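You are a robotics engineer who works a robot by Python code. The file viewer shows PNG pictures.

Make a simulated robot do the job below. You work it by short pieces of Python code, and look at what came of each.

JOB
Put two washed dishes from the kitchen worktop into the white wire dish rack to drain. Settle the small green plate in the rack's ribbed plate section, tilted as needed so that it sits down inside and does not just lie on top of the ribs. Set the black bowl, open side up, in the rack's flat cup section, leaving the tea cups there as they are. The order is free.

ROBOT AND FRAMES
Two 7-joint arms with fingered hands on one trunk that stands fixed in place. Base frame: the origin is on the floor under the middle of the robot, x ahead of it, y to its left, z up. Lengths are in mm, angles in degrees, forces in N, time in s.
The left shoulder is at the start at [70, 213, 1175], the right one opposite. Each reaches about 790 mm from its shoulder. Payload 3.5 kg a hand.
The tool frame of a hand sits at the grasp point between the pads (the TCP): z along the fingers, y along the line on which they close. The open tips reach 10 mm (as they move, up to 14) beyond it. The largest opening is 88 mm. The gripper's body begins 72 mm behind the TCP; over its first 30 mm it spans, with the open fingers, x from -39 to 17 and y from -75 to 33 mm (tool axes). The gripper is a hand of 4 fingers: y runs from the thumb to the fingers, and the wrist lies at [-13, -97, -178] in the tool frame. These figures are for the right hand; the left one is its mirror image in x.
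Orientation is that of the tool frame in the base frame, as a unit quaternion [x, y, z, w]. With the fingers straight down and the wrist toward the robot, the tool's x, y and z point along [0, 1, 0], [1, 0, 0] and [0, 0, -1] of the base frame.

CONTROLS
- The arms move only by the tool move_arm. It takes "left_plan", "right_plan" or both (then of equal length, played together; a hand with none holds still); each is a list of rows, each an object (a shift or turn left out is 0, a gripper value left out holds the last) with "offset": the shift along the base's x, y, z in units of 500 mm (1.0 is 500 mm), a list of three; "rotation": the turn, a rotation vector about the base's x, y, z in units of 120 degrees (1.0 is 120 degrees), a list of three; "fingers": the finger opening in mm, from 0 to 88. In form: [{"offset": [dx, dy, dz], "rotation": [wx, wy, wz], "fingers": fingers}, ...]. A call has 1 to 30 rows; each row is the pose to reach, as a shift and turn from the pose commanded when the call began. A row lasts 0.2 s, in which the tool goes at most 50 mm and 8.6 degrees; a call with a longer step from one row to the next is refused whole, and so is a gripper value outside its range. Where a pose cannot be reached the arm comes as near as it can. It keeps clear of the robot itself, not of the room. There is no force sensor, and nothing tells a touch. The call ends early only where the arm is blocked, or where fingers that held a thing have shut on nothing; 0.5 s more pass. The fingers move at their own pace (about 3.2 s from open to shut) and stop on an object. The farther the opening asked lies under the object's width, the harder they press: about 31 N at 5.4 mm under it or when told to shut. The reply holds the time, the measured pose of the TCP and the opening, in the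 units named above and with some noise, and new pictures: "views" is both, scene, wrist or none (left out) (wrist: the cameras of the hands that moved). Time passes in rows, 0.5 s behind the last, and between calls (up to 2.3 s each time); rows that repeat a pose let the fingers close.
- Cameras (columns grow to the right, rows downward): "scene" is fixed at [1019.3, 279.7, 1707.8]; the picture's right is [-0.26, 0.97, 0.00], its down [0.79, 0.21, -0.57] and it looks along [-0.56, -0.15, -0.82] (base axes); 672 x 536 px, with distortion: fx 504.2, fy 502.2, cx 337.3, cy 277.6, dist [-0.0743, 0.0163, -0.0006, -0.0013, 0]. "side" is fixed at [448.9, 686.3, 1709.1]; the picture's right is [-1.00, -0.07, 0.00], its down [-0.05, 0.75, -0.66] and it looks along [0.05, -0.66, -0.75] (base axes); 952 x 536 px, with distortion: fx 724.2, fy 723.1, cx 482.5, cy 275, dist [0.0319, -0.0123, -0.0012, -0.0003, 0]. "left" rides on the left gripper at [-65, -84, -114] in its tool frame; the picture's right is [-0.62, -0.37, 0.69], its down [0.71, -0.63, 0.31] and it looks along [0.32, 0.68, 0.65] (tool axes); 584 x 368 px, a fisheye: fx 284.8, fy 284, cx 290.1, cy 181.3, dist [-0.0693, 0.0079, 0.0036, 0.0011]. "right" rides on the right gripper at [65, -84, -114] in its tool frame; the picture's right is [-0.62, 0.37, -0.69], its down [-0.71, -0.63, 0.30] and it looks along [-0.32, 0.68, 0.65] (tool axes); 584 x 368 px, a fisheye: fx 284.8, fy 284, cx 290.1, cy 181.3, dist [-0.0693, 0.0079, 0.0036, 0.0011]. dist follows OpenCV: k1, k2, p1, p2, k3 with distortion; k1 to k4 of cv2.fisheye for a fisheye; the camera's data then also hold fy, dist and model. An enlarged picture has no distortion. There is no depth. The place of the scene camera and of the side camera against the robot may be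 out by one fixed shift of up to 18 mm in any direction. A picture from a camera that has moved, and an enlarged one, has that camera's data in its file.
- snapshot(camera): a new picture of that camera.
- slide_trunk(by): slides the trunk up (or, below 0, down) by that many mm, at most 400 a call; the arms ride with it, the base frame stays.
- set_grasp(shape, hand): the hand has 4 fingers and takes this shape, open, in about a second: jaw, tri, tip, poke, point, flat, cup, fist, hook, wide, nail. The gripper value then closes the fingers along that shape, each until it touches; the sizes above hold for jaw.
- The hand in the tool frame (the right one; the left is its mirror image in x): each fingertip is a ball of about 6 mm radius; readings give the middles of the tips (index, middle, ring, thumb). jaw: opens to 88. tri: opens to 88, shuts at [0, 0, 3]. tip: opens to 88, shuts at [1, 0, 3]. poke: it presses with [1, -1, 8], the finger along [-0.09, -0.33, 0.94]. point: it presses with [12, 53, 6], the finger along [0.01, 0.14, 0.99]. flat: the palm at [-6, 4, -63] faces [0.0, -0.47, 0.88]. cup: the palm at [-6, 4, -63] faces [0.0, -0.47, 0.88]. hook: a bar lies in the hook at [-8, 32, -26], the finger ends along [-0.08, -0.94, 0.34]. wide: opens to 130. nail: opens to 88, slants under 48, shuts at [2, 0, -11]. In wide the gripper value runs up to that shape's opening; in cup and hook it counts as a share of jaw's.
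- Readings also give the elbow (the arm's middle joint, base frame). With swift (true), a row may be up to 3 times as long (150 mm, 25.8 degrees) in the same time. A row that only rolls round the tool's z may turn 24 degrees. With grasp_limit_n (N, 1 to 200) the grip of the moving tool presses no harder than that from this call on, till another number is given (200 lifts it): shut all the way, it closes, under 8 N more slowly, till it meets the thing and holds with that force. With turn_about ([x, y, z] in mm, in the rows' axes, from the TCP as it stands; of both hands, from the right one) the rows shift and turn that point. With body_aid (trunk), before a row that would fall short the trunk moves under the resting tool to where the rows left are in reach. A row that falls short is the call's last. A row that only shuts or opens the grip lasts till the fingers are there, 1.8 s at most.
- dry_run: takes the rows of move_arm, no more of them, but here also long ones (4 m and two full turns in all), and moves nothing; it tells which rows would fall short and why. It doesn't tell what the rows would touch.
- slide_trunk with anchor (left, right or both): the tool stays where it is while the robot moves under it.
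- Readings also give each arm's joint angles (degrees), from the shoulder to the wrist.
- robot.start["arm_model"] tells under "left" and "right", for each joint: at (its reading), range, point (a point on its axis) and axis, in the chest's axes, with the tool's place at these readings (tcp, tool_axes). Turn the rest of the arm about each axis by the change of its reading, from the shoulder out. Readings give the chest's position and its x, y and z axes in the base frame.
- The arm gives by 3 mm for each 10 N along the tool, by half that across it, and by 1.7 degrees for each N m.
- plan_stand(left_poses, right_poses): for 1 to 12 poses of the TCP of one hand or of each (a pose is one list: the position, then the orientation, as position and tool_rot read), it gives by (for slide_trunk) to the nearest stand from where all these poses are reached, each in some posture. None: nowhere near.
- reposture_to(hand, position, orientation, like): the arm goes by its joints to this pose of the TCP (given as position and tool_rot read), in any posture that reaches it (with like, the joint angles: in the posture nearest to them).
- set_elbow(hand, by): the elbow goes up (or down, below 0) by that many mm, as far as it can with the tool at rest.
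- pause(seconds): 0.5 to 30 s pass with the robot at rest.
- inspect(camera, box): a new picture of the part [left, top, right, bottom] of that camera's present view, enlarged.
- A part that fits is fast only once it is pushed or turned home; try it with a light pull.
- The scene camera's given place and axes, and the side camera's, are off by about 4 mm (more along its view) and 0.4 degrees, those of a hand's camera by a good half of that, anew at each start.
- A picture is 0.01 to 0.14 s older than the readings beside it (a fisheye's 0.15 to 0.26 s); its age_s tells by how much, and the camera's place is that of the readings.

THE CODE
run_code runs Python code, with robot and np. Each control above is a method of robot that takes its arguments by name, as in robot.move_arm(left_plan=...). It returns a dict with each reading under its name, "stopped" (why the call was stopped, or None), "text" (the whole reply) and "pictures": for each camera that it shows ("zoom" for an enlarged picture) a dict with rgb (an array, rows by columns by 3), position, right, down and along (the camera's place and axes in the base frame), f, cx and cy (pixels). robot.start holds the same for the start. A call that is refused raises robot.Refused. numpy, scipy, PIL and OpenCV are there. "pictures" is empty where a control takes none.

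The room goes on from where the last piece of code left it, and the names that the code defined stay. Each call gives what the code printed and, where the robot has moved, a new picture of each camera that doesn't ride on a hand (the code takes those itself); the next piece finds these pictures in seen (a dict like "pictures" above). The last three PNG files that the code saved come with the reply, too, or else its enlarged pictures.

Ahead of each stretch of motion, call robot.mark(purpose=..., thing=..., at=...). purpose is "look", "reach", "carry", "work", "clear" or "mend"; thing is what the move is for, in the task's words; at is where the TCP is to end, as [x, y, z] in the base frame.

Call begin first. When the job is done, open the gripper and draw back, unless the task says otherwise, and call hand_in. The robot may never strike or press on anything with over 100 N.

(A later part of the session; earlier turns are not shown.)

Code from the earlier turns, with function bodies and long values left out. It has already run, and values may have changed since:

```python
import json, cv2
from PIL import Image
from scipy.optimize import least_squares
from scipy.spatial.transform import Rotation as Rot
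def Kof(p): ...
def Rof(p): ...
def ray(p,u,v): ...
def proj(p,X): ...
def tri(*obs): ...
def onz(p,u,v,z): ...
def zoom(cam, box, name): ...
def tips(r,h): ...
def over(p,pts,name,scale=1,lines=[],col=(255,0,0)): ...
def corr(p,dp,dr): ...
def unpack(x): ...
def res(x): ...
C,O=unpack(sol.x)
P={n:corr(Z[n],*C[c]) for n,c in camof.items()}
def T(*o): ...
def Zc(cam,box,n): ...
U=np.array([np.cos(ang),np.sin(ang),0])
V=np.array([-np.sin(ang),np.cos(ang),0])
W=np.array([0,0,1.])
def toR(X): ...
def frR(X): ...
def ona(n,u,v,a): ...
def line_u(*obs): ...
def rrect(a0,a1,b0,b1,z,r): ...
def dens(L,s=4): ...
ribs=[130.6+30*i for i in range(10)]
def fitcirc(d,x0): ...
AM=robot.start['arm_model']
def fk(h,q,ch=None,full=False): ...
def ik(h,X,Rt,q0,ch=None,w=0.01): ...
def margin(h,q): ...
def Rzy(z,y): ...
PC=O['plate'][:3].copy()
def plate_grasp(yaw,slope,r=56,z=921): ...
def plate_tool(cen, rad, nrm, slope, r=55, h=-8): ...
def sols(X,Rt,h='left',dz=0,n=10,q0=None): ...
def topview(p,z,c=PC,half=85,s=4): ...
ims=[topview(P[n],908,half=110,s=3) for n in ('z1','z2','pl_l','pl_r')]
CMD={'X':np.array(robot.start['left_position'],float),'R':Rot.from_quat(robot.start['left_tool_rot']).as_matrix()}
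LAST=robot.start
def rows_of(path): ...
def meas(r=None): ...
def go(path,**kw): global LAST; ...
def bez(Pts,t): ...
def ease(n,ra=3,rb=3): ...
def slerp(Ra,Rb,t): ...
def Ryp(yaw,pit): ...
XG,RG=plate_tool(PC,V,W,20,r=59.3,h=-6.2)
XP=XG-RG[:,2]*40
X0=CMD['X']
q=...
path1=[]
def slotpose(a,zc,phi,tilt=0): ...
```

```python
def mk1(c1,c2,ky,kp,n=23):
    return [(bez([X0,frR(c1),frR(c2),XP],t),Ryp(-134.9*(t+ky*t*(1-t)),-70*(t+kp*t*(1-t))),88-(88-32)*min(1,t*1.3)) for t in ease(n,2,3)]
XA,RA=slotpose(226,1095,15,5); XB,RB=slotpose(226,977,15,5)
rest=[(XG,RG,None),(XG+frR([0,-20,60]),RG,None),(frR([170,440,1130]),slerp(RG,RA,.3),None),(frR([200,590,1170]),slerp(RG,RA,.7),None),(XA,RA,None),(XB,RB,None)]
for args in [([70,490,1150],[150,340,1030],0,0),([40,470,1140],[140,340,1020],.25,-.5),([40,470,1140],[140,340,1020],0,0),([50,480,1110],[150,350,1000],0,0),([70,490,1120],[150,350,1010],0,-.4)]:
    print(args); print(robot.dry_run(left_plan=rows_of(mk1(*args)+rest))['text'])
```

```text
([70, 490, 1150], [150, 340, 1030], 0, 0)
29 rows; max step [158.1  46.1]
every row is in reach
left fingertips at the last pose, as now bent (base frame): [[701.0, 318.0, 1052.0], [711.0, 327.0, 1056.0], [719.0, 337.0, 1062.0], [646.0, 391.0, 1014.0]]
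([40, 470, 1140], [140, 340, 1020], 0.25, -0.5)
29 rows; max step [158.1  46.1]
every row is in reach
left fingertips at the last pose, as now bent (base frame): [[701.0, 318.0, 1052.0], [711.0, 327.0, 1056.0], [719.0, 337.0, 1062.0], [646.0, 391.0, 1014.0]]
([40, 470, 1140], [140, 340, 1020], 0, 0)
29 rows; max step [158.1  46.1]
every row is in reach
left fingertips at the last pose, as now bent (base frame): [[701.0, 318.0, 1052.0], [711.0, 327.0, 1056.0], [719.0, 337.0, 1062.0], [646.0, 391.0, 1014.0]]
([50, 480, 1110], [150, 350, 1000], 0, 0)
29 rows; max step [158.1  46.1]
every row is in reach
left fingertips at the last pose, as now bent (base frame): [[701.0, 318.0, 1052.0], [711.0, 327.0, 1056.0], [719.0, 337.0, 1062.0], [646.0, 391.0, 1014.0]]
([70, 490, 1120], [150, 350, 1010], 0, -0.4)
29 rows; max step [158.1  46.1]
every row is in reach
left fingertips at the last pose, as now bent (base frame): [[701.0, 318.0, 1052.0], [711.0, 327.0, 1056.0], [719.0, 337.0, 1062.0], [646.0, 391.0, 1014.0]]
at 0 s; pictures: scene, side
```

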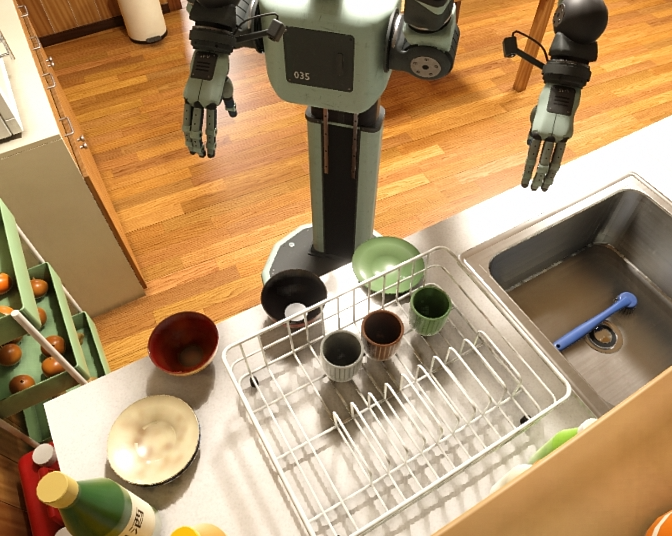

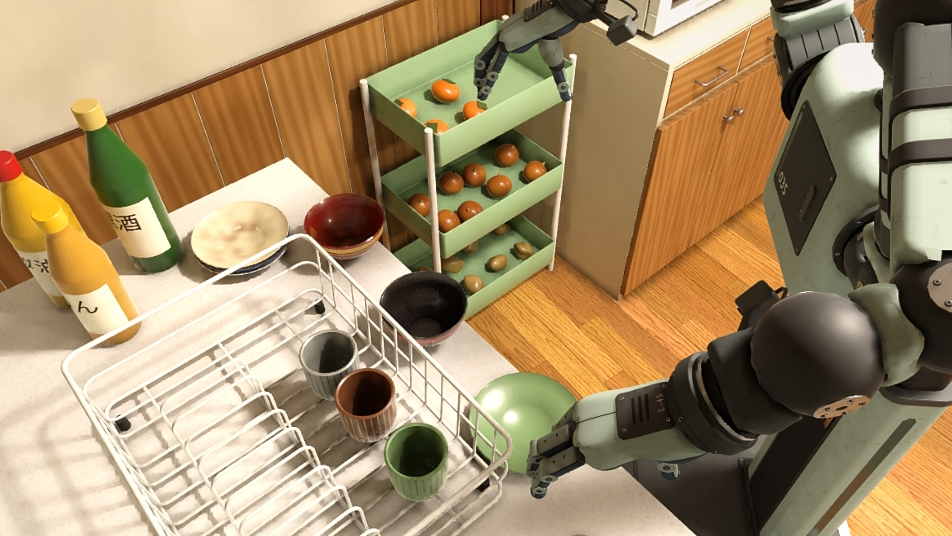

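```python
robot.mark(purpose='reach',thing='small green plate',at=XG.tolist())
r=go(mk1([50,480,1110],[150,350,1000],0,0),views='wrist')
def circle(c,n,r,k=72):
    n=np.array(n,float);n/=np.linalg.norm(n);e=np.cross(n,[0.3,0.5,0.81]);e/=np.linalg.norm(e);g=np.cross(n,e);t=np.linspace(0,2*np.pi,k+1)[:,None]
    return np.array(c)+r*(np.cos(t)*e+np.sin(t)*g)
EDGE=frR(dens([[0,414.6,910],[450,414.6,910]]))
L1=r['pictures']['left']
over(L1,tips(r,'left'),'l1',2,[circle(PC,W,70),EDGE,circle(O['bowl'][:3],W,58.3)]);
```

```text
23 rows; max step [22.1  7.4]
stopped None | pos [366.7 154.3 937.1] rack [150.8 368.1 937.1] err [ 0.4 -0.8  0.4] roterr [-0.3  0.1 -0.3] gap 31.3
q [132.8, -14.8, 47.7, 134.6, 58.1, -0.4, -92.6] elbow [289.0, 118.1, 1351.4] chest [3.6, -0.4, 1175.3] tips [[-5.1, 21.6, 3.7], [8.7, 22.0, 3.9], [22.5, 21.9, -0.7], [-0.1, -23.3, 1.8]]
at 8 s; pictures: scene, side, l1.png
```

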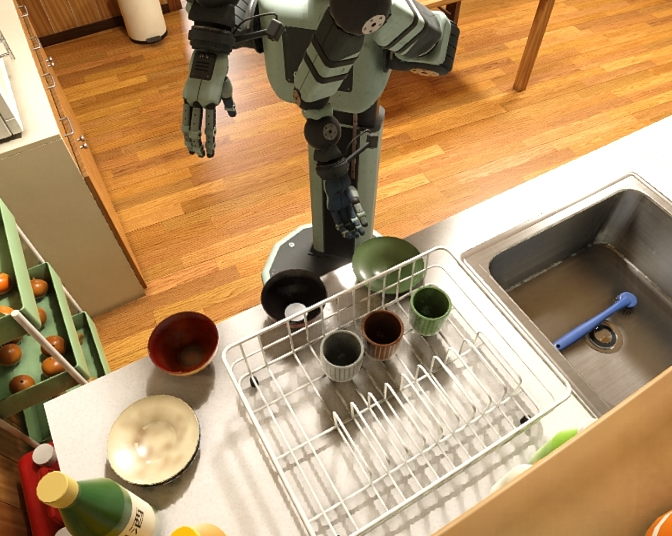

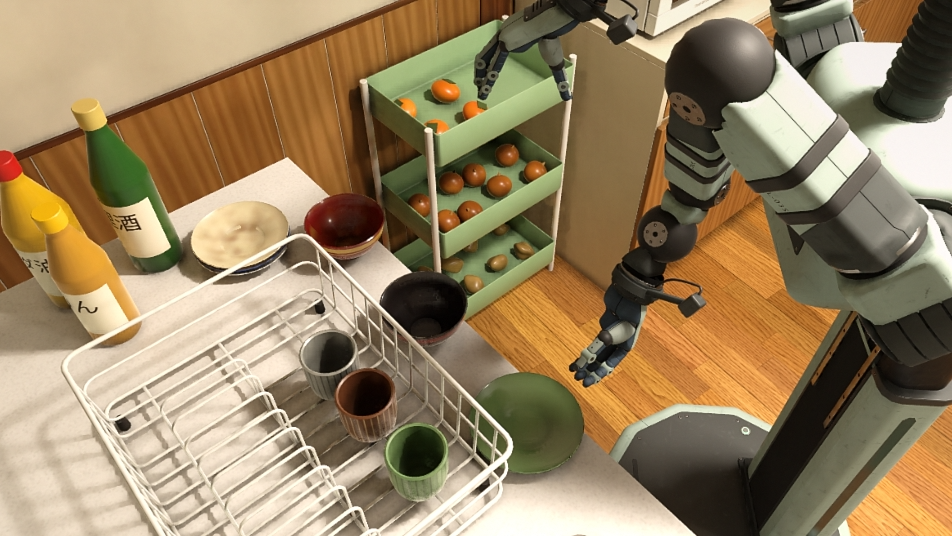

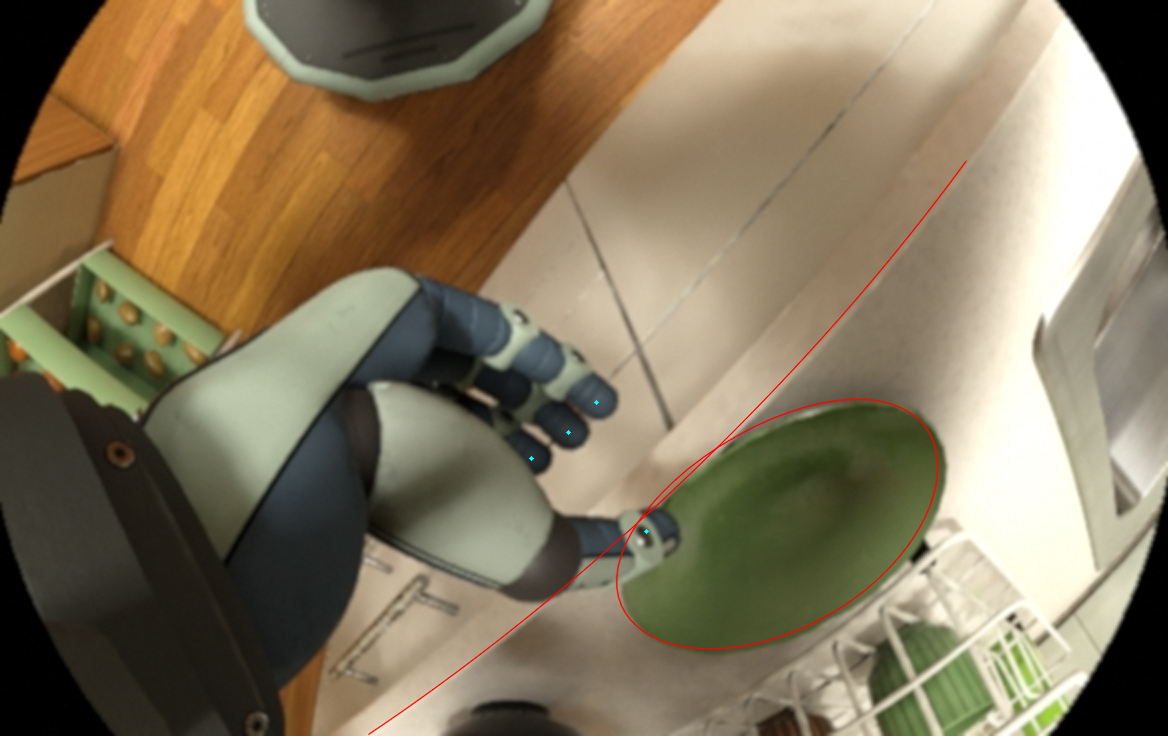

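```python
XG,RG=plate_tool(PC,V,W,20,r=57.8,h=-6.3)
XG=XG-U*0.5
Xs=CMD['X'].copy()
p=[(Xs+(XG-Xs)*t,RG,32-10*t) for t in ease(5,1,2)]+[(XG,RG,0)]
r=go(p,views='wrist')
L2=r['pictures']['left']
over(L2,tips(r,'left'),'l2',2,[circle(PC,W,70),EDGE]);
over(Zc('side',[455,320,625,485],'g_sd'),tips(r,'left'),'g_sd',1,[circle(PC,W,70)]);
over(Zc('scene',[330,200,440,300],'g_sc'),tips(r,'left'),'g_sc',1,[circle(PC,W,70)]);
```

```text
6 rows; max step [11.8  0. ]
stopped None | pos [393.7 182.3 923.6] rack [150.2 407.  923.6] err [ 0.3 -1.   0.7] roterr [-0.3  0.1 -0.3] gap 1.7
q [128.2, -9.2, 40.8, 131.8, 58.3, 5.7, -100.4] elbow [308.6, 145.4, 1334.0] chest [3.8, -0.2, 1175.3] tips [[-6.1, 2.2, 1.8], [6.5, 1.5, 2.9], [22.8, 1.0, 0.3], [0.4, -6.2, 0.9]]
at 11 s; pictures: scene, side, l2.png, g_sd.png, g_sc.png
```

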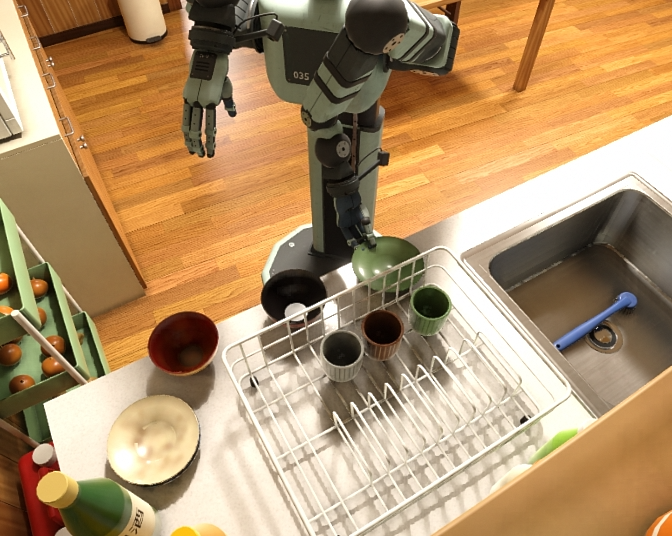

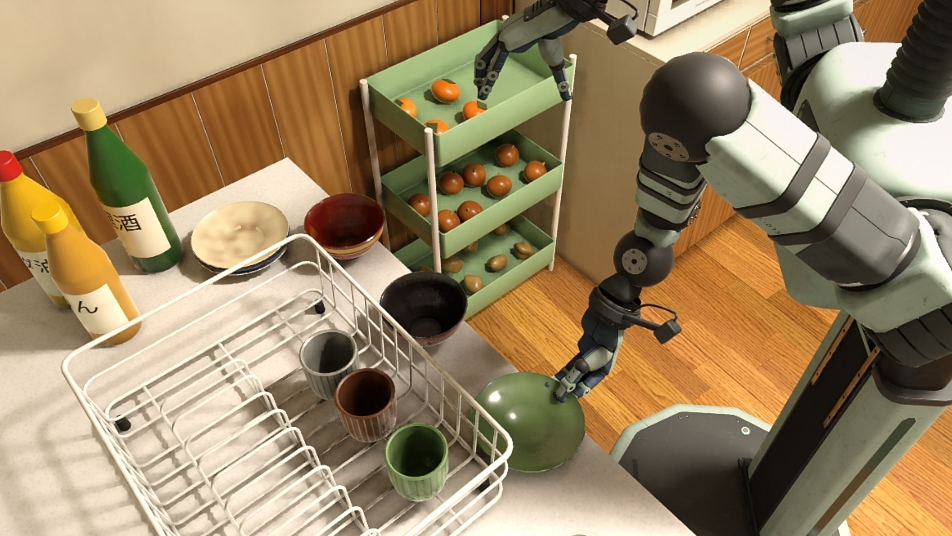

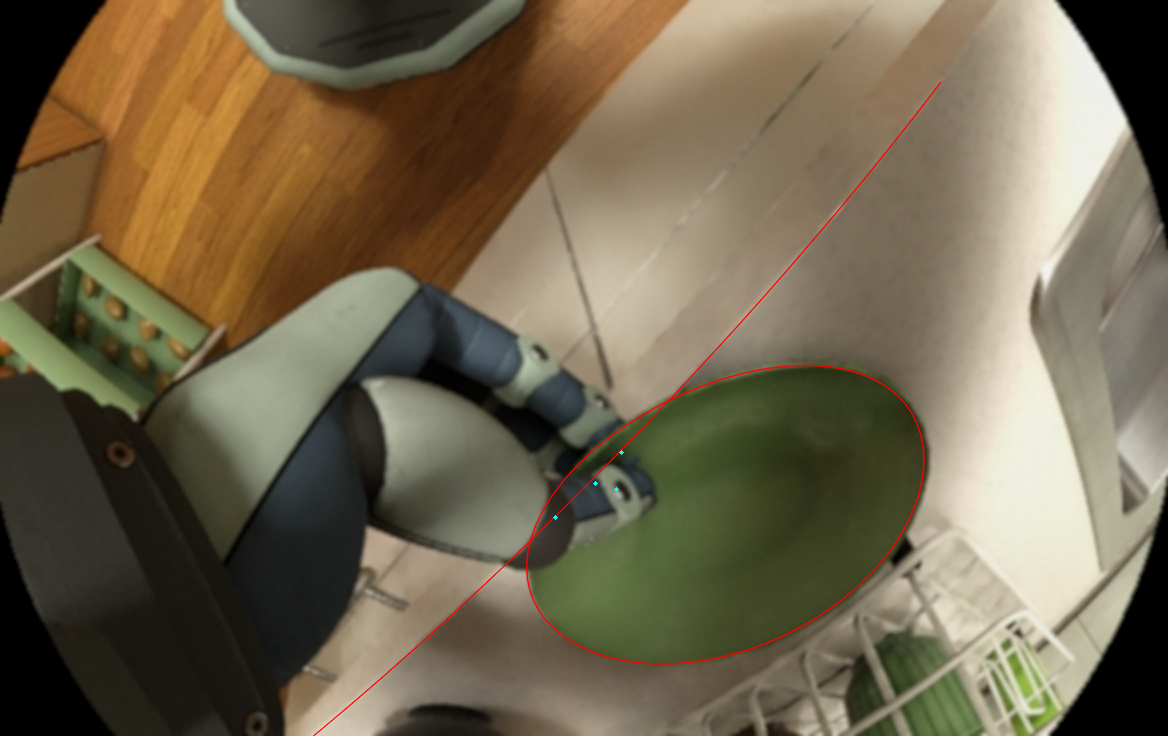

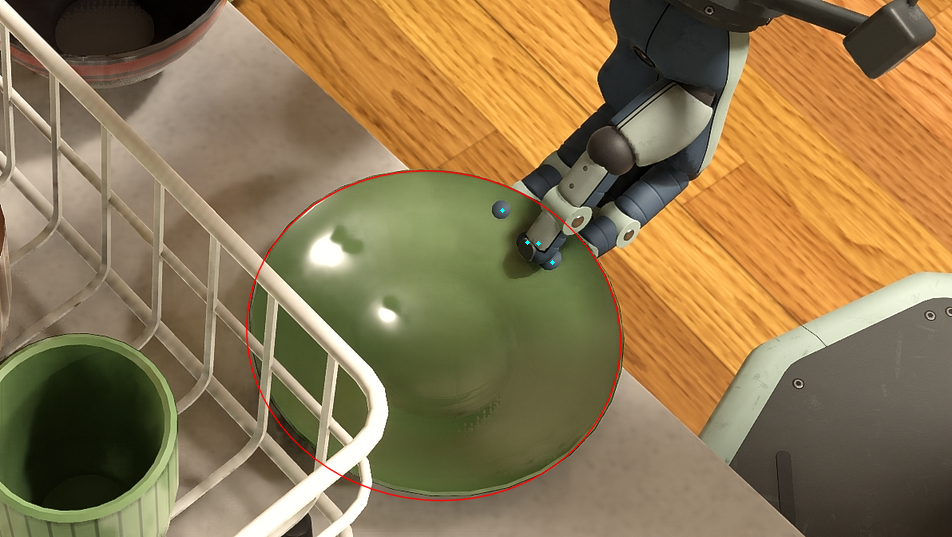

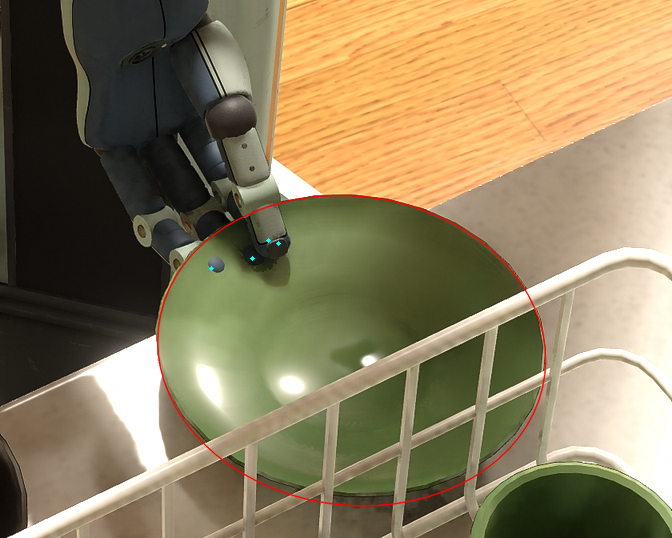

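```python
from scipy.spatial import cKDTree
RACK=[rrect(93,510,539,856,1031,25),rrect(95,508,541,853,981,22),rrect(98,505,546,848,927,20)]
for a in ribs: RACK.append([[a,692,930],[a,694,996],[a,698,1004],[a,705,1007],[a,784,1007],[a,791,1004],[a,795,996],[a,797,930]])
for a in [x-5 for x in ribs]+[445,475]: RACK.append([[a,539,1031],[a,544,945],[a,548,934],[a,558,930],[a,837,930],[a,847,934],[a,851,945],[a,856,1031]])
for b in (608,692,797): RACK.append([[98,b,927],[505,b,927]])
RL=[frR(dens(L,2)) for L in RACK]
CUPS=[circle(O[k][:3]-[0,0,dz],W,34) for k in('gray','brown','green') for dz in (0,10,20,30,40)]
tree=cKDTree(np.vstack(RL+CUPS))
pc_t=RG.T@(PC-XG); pn_t=RG.T@W
def slotpose(a,zc,phi,tilt=0,b=745):
    f=np.radians(phi); Rt=Rot.from_rotvec(-V*np.radians(tilt)).as_matrix()
    rad=Rt@(V*np.sin(f)-W*np.cos(f)); n=Rt@(-U)
    rt=pc_t-pn_t*(pc_t@pn_t); rt/=np.linalg.norm(rt)
    Rm=np.c_[rad,n,np.cross(rad,n)]@np.c_[rt,pn_t,np.cross(rt,pn_t)].T
    return frR([a,b,zc])-Rm@pc_t,Rm
XA,RA=slotpose(223,1095,15,5)
XL=XG+frR([0,-16,50])
lift=[(bez([XG,XG+frR([0,-8,18]),XL],t),RG,None) for t in ease(5,3,1)]
carry=[(bez([XL,frR([155,385,1140]),frR([200,560,1200]),XA],t),slerp(RG,RA,t**1.3),None) for t in ease(22,2,3)]
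for X,Rm,f in lift+carry:
    print(toR(X),round(tree.query(circle(X+Rm@pc_t,Rm@pn_t,70))[0].min(),1))
print(robot.dry_run(left_plan=rows_of(lift+carry))['text'])
robot.mark(purpose='carry',thing='small green plate',at=slotpose(226,985,15,5)[0].tolist())
r=go(lift,views='wrist')
X,Rm=meas(); pcirc=circle(X+Rm@pc_t,Rm@pn_t,70)
over(r['pictures']['left'],tips(r,'left'),'l3',2,[pcirc]);
over(Zc('side',[455,290,645,465],'g_sd'),tips(r,'left'),'g_sd',1,[pcirc]);
over(Zc('scene',[330,180,440,285],'g_sc'),tips(r,'left'),'g_sc',1,[pcirc]);
```

```text
[149.9 406.7 926. ] 12.7
[149.9 404.1 932.8] 14.0
[149.9 400.1 944.4] 16.3
[149.9 394.7 962.7] 20.4
[149.9 392.1 972.9] 21.2
[150.2 391.9 981.4] 22.1
[151.  392.4 997.8] 20.6
[ 152.7  395.4 1021. ] 16.7
[ 154.9  401.1 1042.4] 11.7
[ 157.6  409.1 1062.2] 17.9
[ 160.7  419.4 1080.3] 25.8
[ 164.2  431.8 1096.7] 32.3
[ 168.   446.2 1111.4] 37.1
[ 172.2  462.4 1124.4] 40.5
[ 176.5  480.2 1135.7] 43.1
[ 181.1  499.6 1145.3] 46.0
[ 185.8  520.3 1153.1] 49.8
[ 190.6  542.3 1159.3] 54.0
[ 195.4  565.3 1163.8] 59.1
[ 200.2  589.2 1166.6] 56.0
[ 205.   613.8 1167.6] 50.5
[ 209.6  639.1 1167. ] 47.1
[ 214.1  664.8 1164.6] 38.3
[ 218.4  690.8 1160.5] 32.7
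[ 221.5  710.4 1156.3] 24.4
[ 223.5  723.5 1153. ] 20.9
[ 224.4  730.  1151.2] 20.1
27 rows; max step [26.7  7.4]
every row is in reach
left fingertips at the last pose, as now bent (base frame): [[671.0, 352.0, 1149.0], [680.0, 361.0, 1152.0], [689.0, 374.0, 1157.0], [670.0, 362.0, 1149.0]]
5 rows; max step [19.  0.]
stopped None | pos [381.  173.  973.2] rack [147.8 391.5 973.2] err [-2.2 -0.6  0.3] roterr [-0.5  0.1 -0.1] gap 0.0
q [138.4, -6.6, 48.2, 136.2, 58.8, -3.6, -100.3] elbow [277.7, 155.5, 1379.7] chest [3.3, -0.1, 1175.3] tips [[-5.0, 3.0, 1.9], [9.7, 0.7, 1.5], [23.1, -4.6, -1.2], [-1.1, -5.4, 0.9]]
at 12 s; pictures: scene, side, l3.png, g_sd.png, g_sc.png
```

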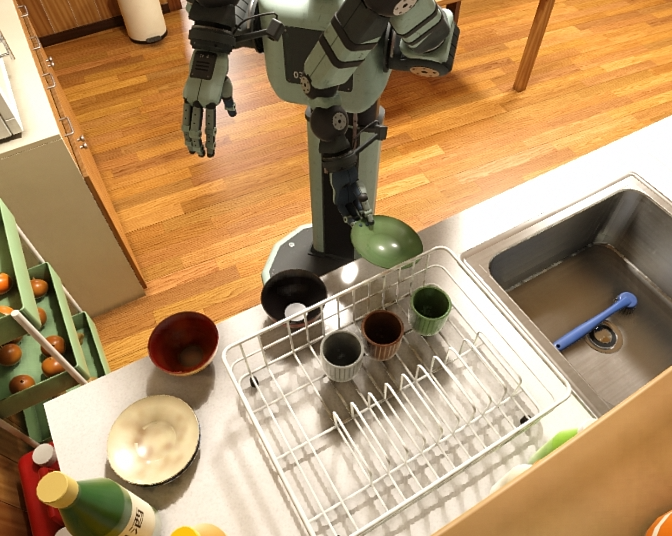

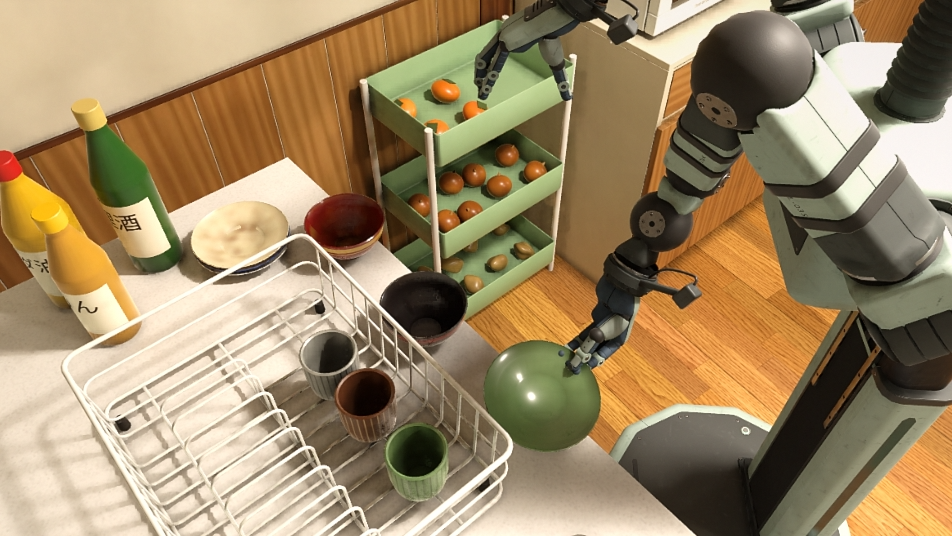

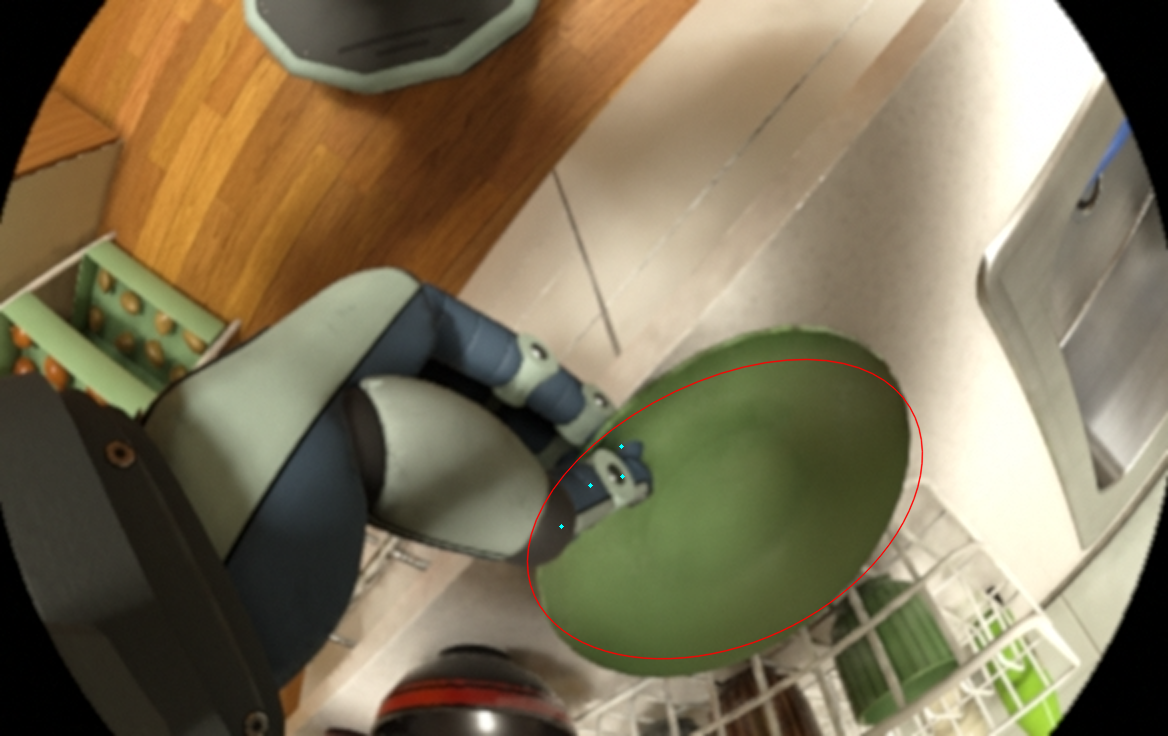

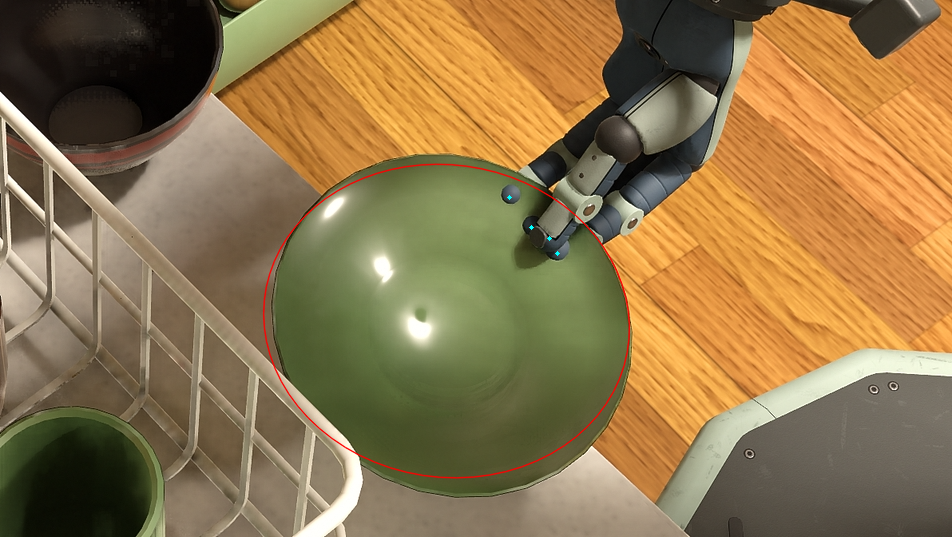

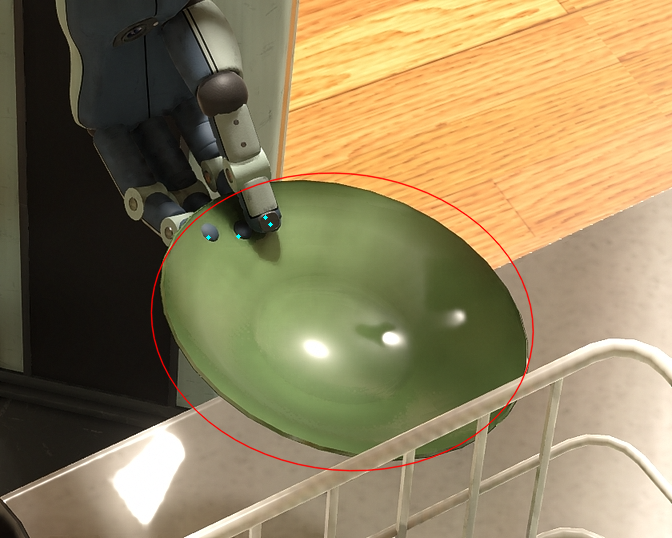

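```python
def fitdisc(obs,c0,n0,rad=70.0):
    n0=np.array(n0,float); e=np.cross(n0,[0.3,0.5,0.81]);e/=np.linalg.norm(e);g=np.cross(n0,e)
    def un(x):
        n=n0+e*x[3]/100+g*x[4]/100; return x[:3],n/np.linalg.norm(n)
    rays=[[ray(p,u,v) for u,v in pts] for p,pts in obs]
    def f(x):
        c,n=un(x); Cc=circle(c,n,rad,180); out=[]
        for rs in rays:
            for o,d in rs:
                q=Cc-o; q=q-np.outer(q@d,d); a=q[:-1];b=q[1:]-a
                t=np.clip(-(a*b).sum(1)/np.maximum((b*b).sum(1),1e-9),0,1); m=a+b*t[:,None]; i=np.argmin((m*m).sum(1))
                cc=(c-o)-d*((c-o)@d)
                out.append(np.linalg.norm(m[i])*np.sign(m[i]@(cc-m[i])))
        return out
    s=least_squares(f,np.r_[c0,0,0],loss='soft_l1',diff_step=None); c,n=un(s.x); print('rms',np.std(s.fun).round(2),'max',np.abs(s.fun).max().round(2)); return c,n
half=lambda L:[((u+.5)/2-.5,(v+.5)/2-.5) for u,v in L]
obs=[(P['g_sd'],[(273,305),(285,240),(325,193),(380,162),(430,154),(480,160),(520,180),(610,255),(632,340),(622,400),(590,448),(535,484),(465,497),(400,487),(285,370)]),
(P['g_sc'],[(161,280),(172,235),(215,197),(300,181),(370,191),(440,225),(495,280),(527,350),(500,430),(400,456),(330,447),(260,419),(200,365),(172,320)]),
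(r['pictures']['left'],half([(620,410),(680,362),(740,335),(795,326),(860,340),(898,380),(910,440),(895,520),(850,590),(740,667),(670,677),(600,661),(555,627),(535,575)]))]
np.set_printoptions(precision=2)
print('before',pc_t,pn_t)
for ob in (obs[:2],obs[2:],obs):
    c,n=fitdisc(ob,X+Rm@pc_t,Rm@pn_t); print(toR(c),toR(n),Rm.T@(c-X),Rm.T@n)
pc_t,pn_t=Rm.T@(c-X),Rm.T@n
Zc('left',[170,300,310,368],'bw_l');
```

```text
before [  0.5  -25.69  52.16] [ 0.   -0.94 -0.34]
rms 0.85 max 2.74
[145.   448.04 977.06] [-0.24  0.03  0.97] [ -2.9  -23.4   51.63] [-0.24 -0.92 -0.31]
rms 0.69 max 1.28
[143.25 449.05 978.76] [-0.2  -0.01  0.98] [ -4.66 -25.34  51.98] [-0.21 -0.91 -0.35]
rms 1.2 max 3.59
[144.43 448.97 978.47] [-0.21  0.    0.98] [ -3.47 -25.05  52.  ] [-0.21 -0.92 -0.34]
at 12 s; pictures: bw_l.png
```

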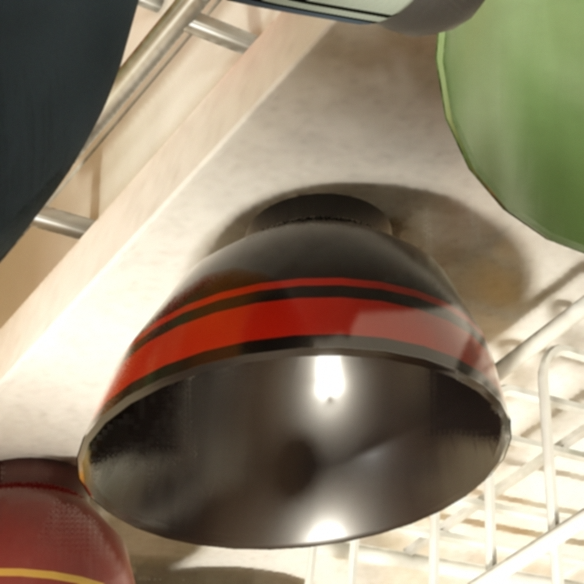

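```python
XA,RA=slotpose(223,1093,15,5); XB,RB=slotpose(226,977,15,5)
print('TCP',toR(XB),'cam',toR(XB+RB@[-65,-84,-114]),'wrist',toR(XB+RB@[13,-97,-178]))
carry=[(bez([XL,frR([152,372,1150]),frR([200,550,1205]),XA],t),slerp(RG,RA,t**1.3),None) for t in ease(22,2,3)]
print([round(float(tree.query(circle(X+Rm@pc_t,Rm@pn_t,70))[0].min())) for X,Rm,f in carry])
d=robot.dry_run(left_plan=rows_of(carry+[(XB,RB,None)]))['text']; print(d)
if d.startswith('every row'):
    r=go(carry,views='wrist')
    X,Rm=meas(); pcirc=circle(X+Rm@pc_t,Rm@pn_t,70)
    over(r['pictures']['left'],tips(r,'left'),'l4',2,[pcirc]+RL[3:13]);
    over(Zc('side',[170,370,400,536],'g_sd'),tips(r,'left'),'g_sd',1,[pcirc]);
    over(Zc('scene',[400,300,540,440],'g_sc'),tips(r,'left'),'g_sc',1,[pcirc]);
```

```text
TCP [ 227.1   730.11 1032.86] cam [  92.46  670.8  1084.14] wrist [  68.81  734.21 1160.09]
[23, 23, 21, 18, 22, 28, 32, 36, 39, 41, 43, 45, 49, 55, 58, 51, 47, 39, 32, 23, 19, 18]
23 rows; max step [116.    6.8]
every row is in reach
left fingertips at the last pose, as now bent (base frame): [[673.0, 351.0, 1031.0], [683.0, 360.0, 1035.0], [691.0, 372.0, 1040.0], [672.0, 361.0, 1030.0]]
22 rows; max step [28.1  6.8]
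stopped None | pos [ 672.6  358.9 1151. ] rack [ 223.09  728.99 1151.  ] err [-1.01 -1.12  2.14] roterr [-0.17  0.13 -0.16] gap 0.0
q [118.6, 44.4, 54.4, 43.4, 23.1, -57.7, -111.9] elbow [278.0, 401.8, 1268.3] chest [5.7, 3.0, 1174.5] tips [[-5.0, 3.0, 1.9], [8.0, 0.7, 1.8], [21.7, -4.1, -0.1], [-1.1, -5.4, 0.9]]
at 18 s; pictures: scene, side, l4.png, g_sd.png, g_sc.png
```

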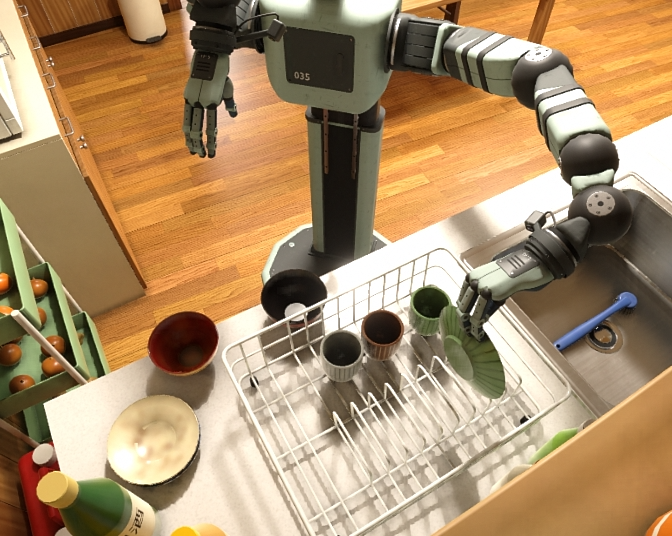

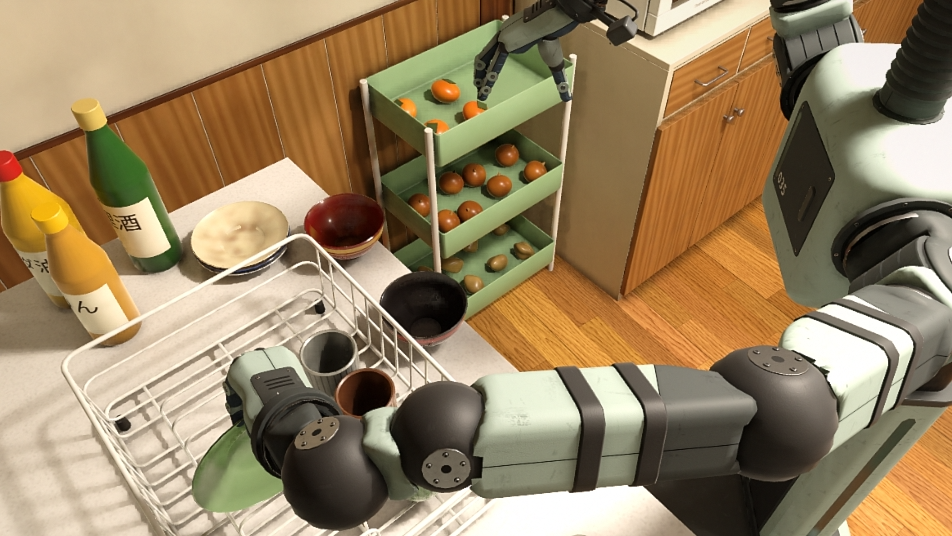

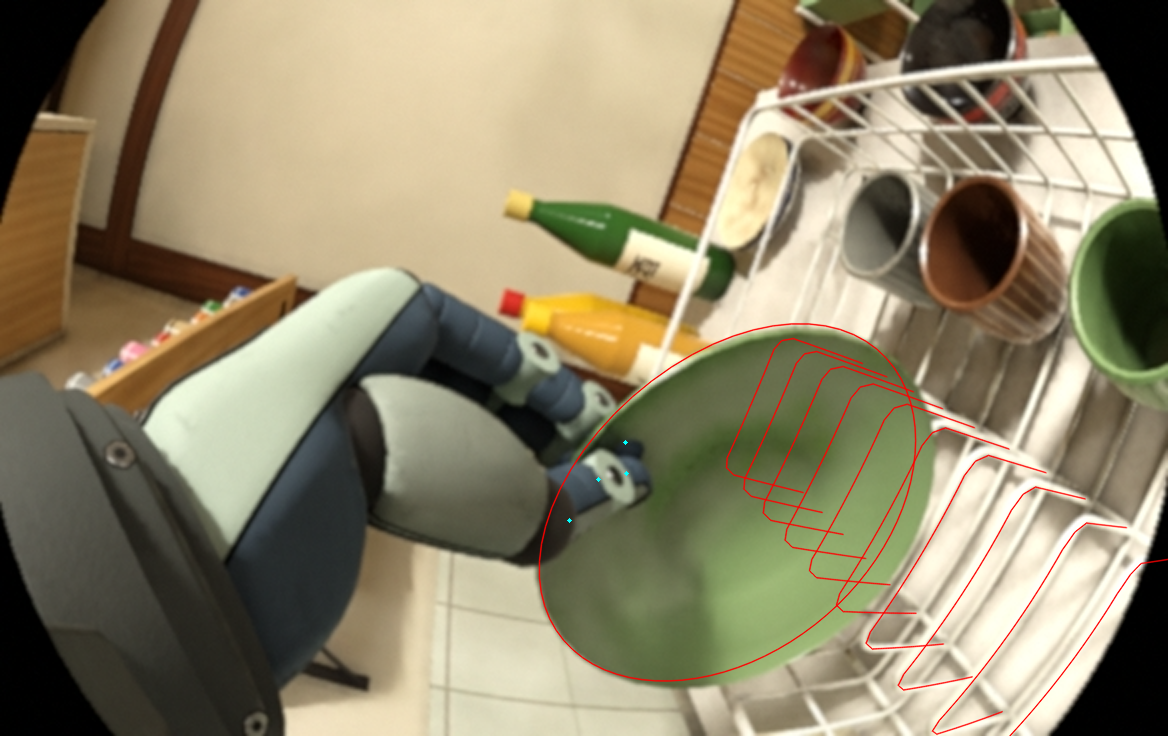

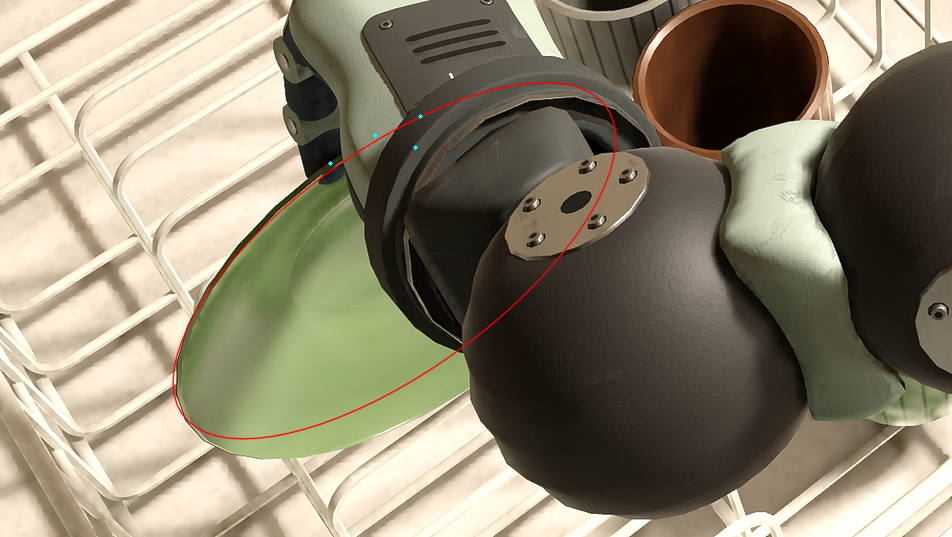

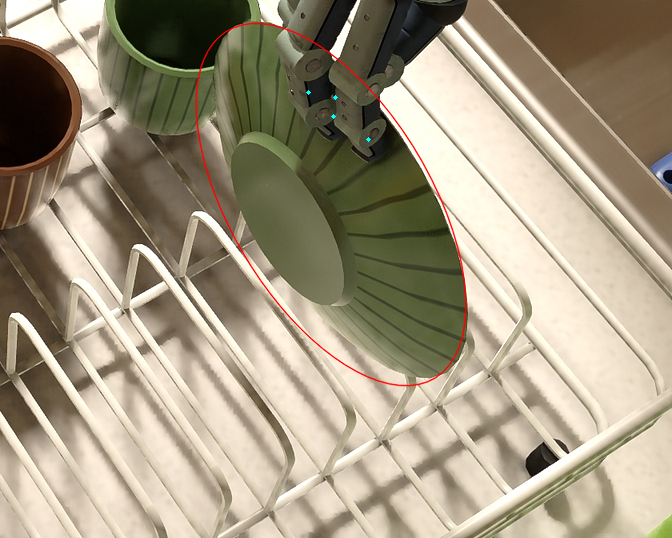

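```python
L4=r['pictures']['left']
obs=[(P['g_sd'],[(300,186),(255,225),(210,280),(183,335),(173,380),(183,420),(215,447),(265,459),(330,455),(400,440),(460,417)]),
(P['g_sc'],[(214,75),(219,42),(245,24),(275,27),(400,135),(432,195),(458,260),(467,320),(460,358),(435,377),(400,374),(360,350)]),
(L4,half([(590,443),(650,385),(720,346),(800,330),(870,348),(915,392),(934,460),(922,525),(880,597),(820,645),(750,677),(680,688),(610,675),(560,635),(539,575)]))]
for ob in (obs[:2],obs[2:],obs):
    c,n=fitdisc(ob,X+Rm@pc_t,Rm@pn_t); print(toR(c),toR(n),Rm.T@(c-X),Rm.T@n)
cs,ns=fitdisc(obs[:2],c,n)
def onpl(p,u,v,c,n):
    o,d=ray(p,u,v); return o+d*((c-o)@n)/(d@n)
fp=[(231,175),(235,150),(248,141),(275,150),(305,180),(330,222),(344,270),(341,295),(328,305),(300,294),(268,262),(243,220)]
s=least_squares(lambda x:[np.linalg.norm(onpl(P['g_sc'],u,v,cs-ns*x[0],ns)-(cs-ns*x[0]))-x[1] for u,v in fp],[20,30]); print('height, foot r',s.x,np.std(s.fun))
p=zoom('left',[400,180,584,368],'lz'); over(p,[],'lz',2,[circle(c,n,70)]+RL[3:9]);
rr=robot.snapshot(camera='right')['pictures']['right']; print(proj(rr,[c,c-W*70]))
p=zoom('right',[60,0,200,80],'rz'); over(corr(p,*C['right']),[],'rz',2,[circle(c,n,70)]+RL[5:9]);
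```

```text
rms 1.24 max 5.32
[ 216.61  744.2  1093.9 ] [-1.    0.02  0.03] [ -4.39 -30.31  50.94] [-0.16 -0.89 -0.44]
rms 0.45 max 1.05
[ 217.37  745.15 1094.25] [-1.    0.02  0.03] [ -3.26 -29.8   51.15] [-0.16 -0.88 -0.44]
rms 1.15 max 5.72
[ 216.77  744.43 1094.22] [-1.    0.02  0.02] [ -4.05 -30.13  50.77] [-0.16 -0.89 -0.44]
rms 1.24 max 5.32
height, foot r [19.86 33.37] 1.3206651274218744
[[120.27 -61.34]
 [105.5  -30.08]]
at 18 s; pictures: lz.png, rz.png
```

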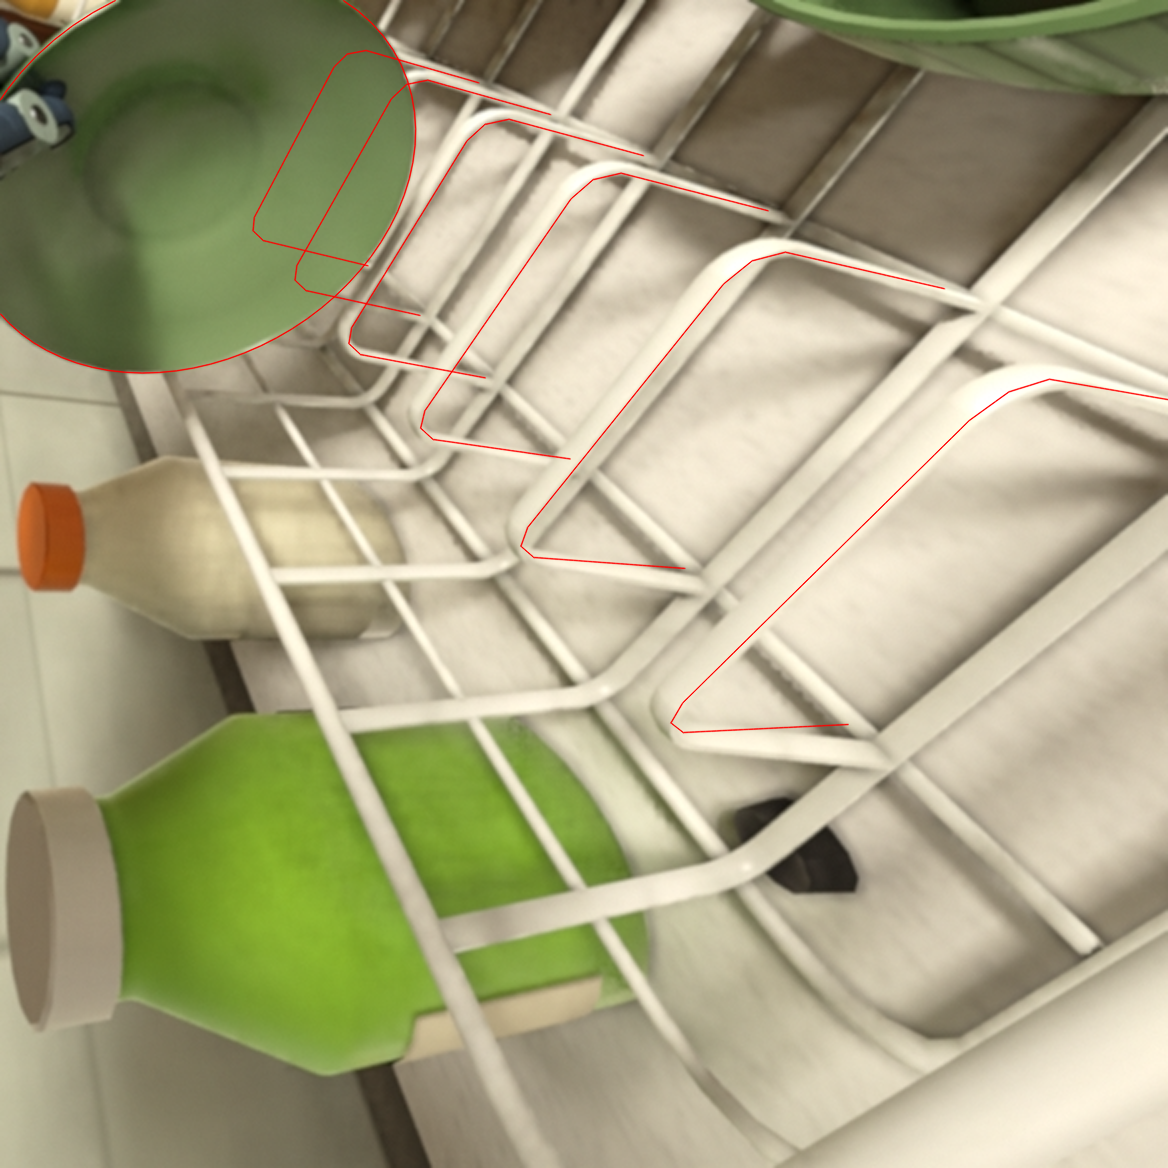

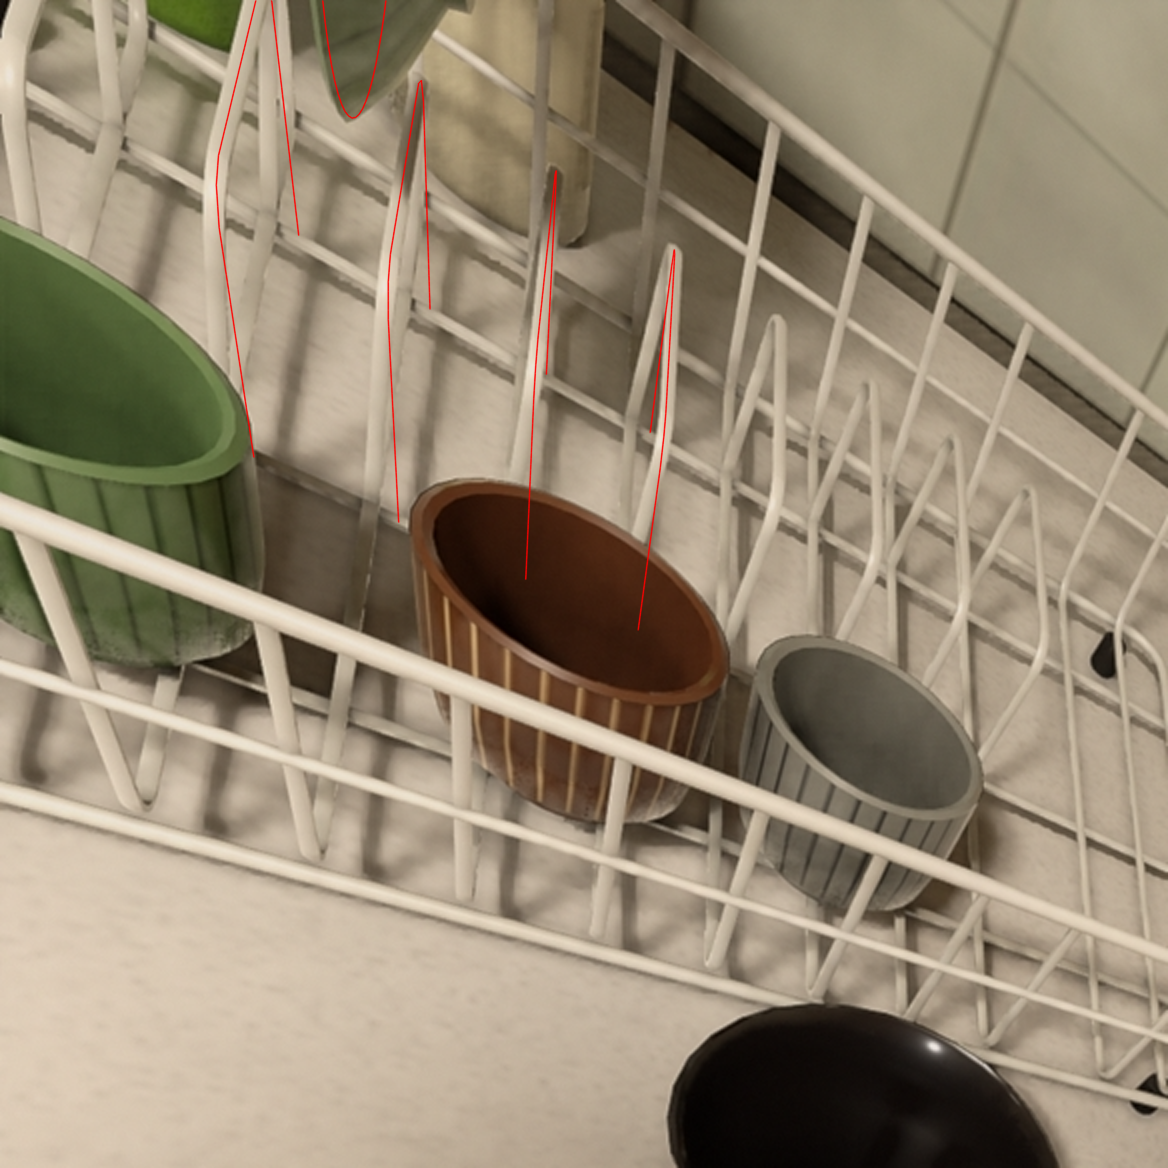

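```python
for i,a in enumerate(ribs): RACK[3+i]=[[a-5.5,691,928],[a-.8,693.5,997],[a,697.5,1005],[a,705,1008],[a,784,1008],[a,791.5,1005],[a-.8,795.5,997],[a-5.5,798,928]]
RL=[frR(dens(L,2)) for L in RACK]; tree=cKDTree(np.vstack(RL+CUPS))
# plate relative to the commanded pose
pcC,pnC=CMD['R'].T@(c-CMD['X']),CMD['R'].T@n
pc_t,pn_t=Rm.T@(c-X),Rm.T@n
nt=-U; ax=np.cross(n,nt); RS=Rot.from_rotvec(ax/np.linalg.norm(ax)*np.arcsin(np.linalg.norm(ax))).as_matrix()@CMD['R']
def tcp_for(a,z,b=744.5,Rr=None): return frR([a,b,z])-(RS if Rr is None else Rr)@pcC
R_0=CMD['R'].copy(); Xs=CMD['X'].copy()
p=[(bez([Xs,tcp_for(225,1082),tcp_for(225.3,1047)],t),slerp(R_0,RS,min(1,t*1.6)),None) for t in ease(6,1,2)]
r=go(p,views='wrist')
def look(tag='',boxs=[385,310,525,450]):
    X,Rm=meas(); c=X+Rm@pc_t; n=Rm@pn_t; Ls=[circle(c,n,70),circle(c-n*20,n,33.3)]; print('plate',toR(c),toR(n))
    over(LAST['pictures']['left'],[],'l5',2,Ls[:1]);
    over(Zc('scene',boxs,'g_sc'),[],'g_sc',1.5,Ls);
    over(Zc('right',[65,0,135,50],'rz'),[],'rz',2,Ls);
look()
```

```text
6 rows; max step [12.2  0.7]
stopped None | pos [ 682.8  355.5 1098.6] rack [ 232.72  733.78 1098.6 ] err [ 1.13  3.45 -3.21] roterr [-0.17  0.01 -0.11] gap 0.0
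q [112.9, 48.5, 58.1, 50.3, 18.4, -50.1, -112.0] elbow [270.5, 417.4, 1245.5] chest [7.4, 5.2, 1174.3] tips [[-5.6, 6.3, 3.5], [10.8, 1.8, 3.2], [21.8, -2.8, -1.1], [-2.3, -2.4, 1.3]]
plate [ 227.57  749.1  1041.67] [-1. -0. -0.]
at 19 s; pictures: scene, side, l5.png, g_sc.png, rz.png
```

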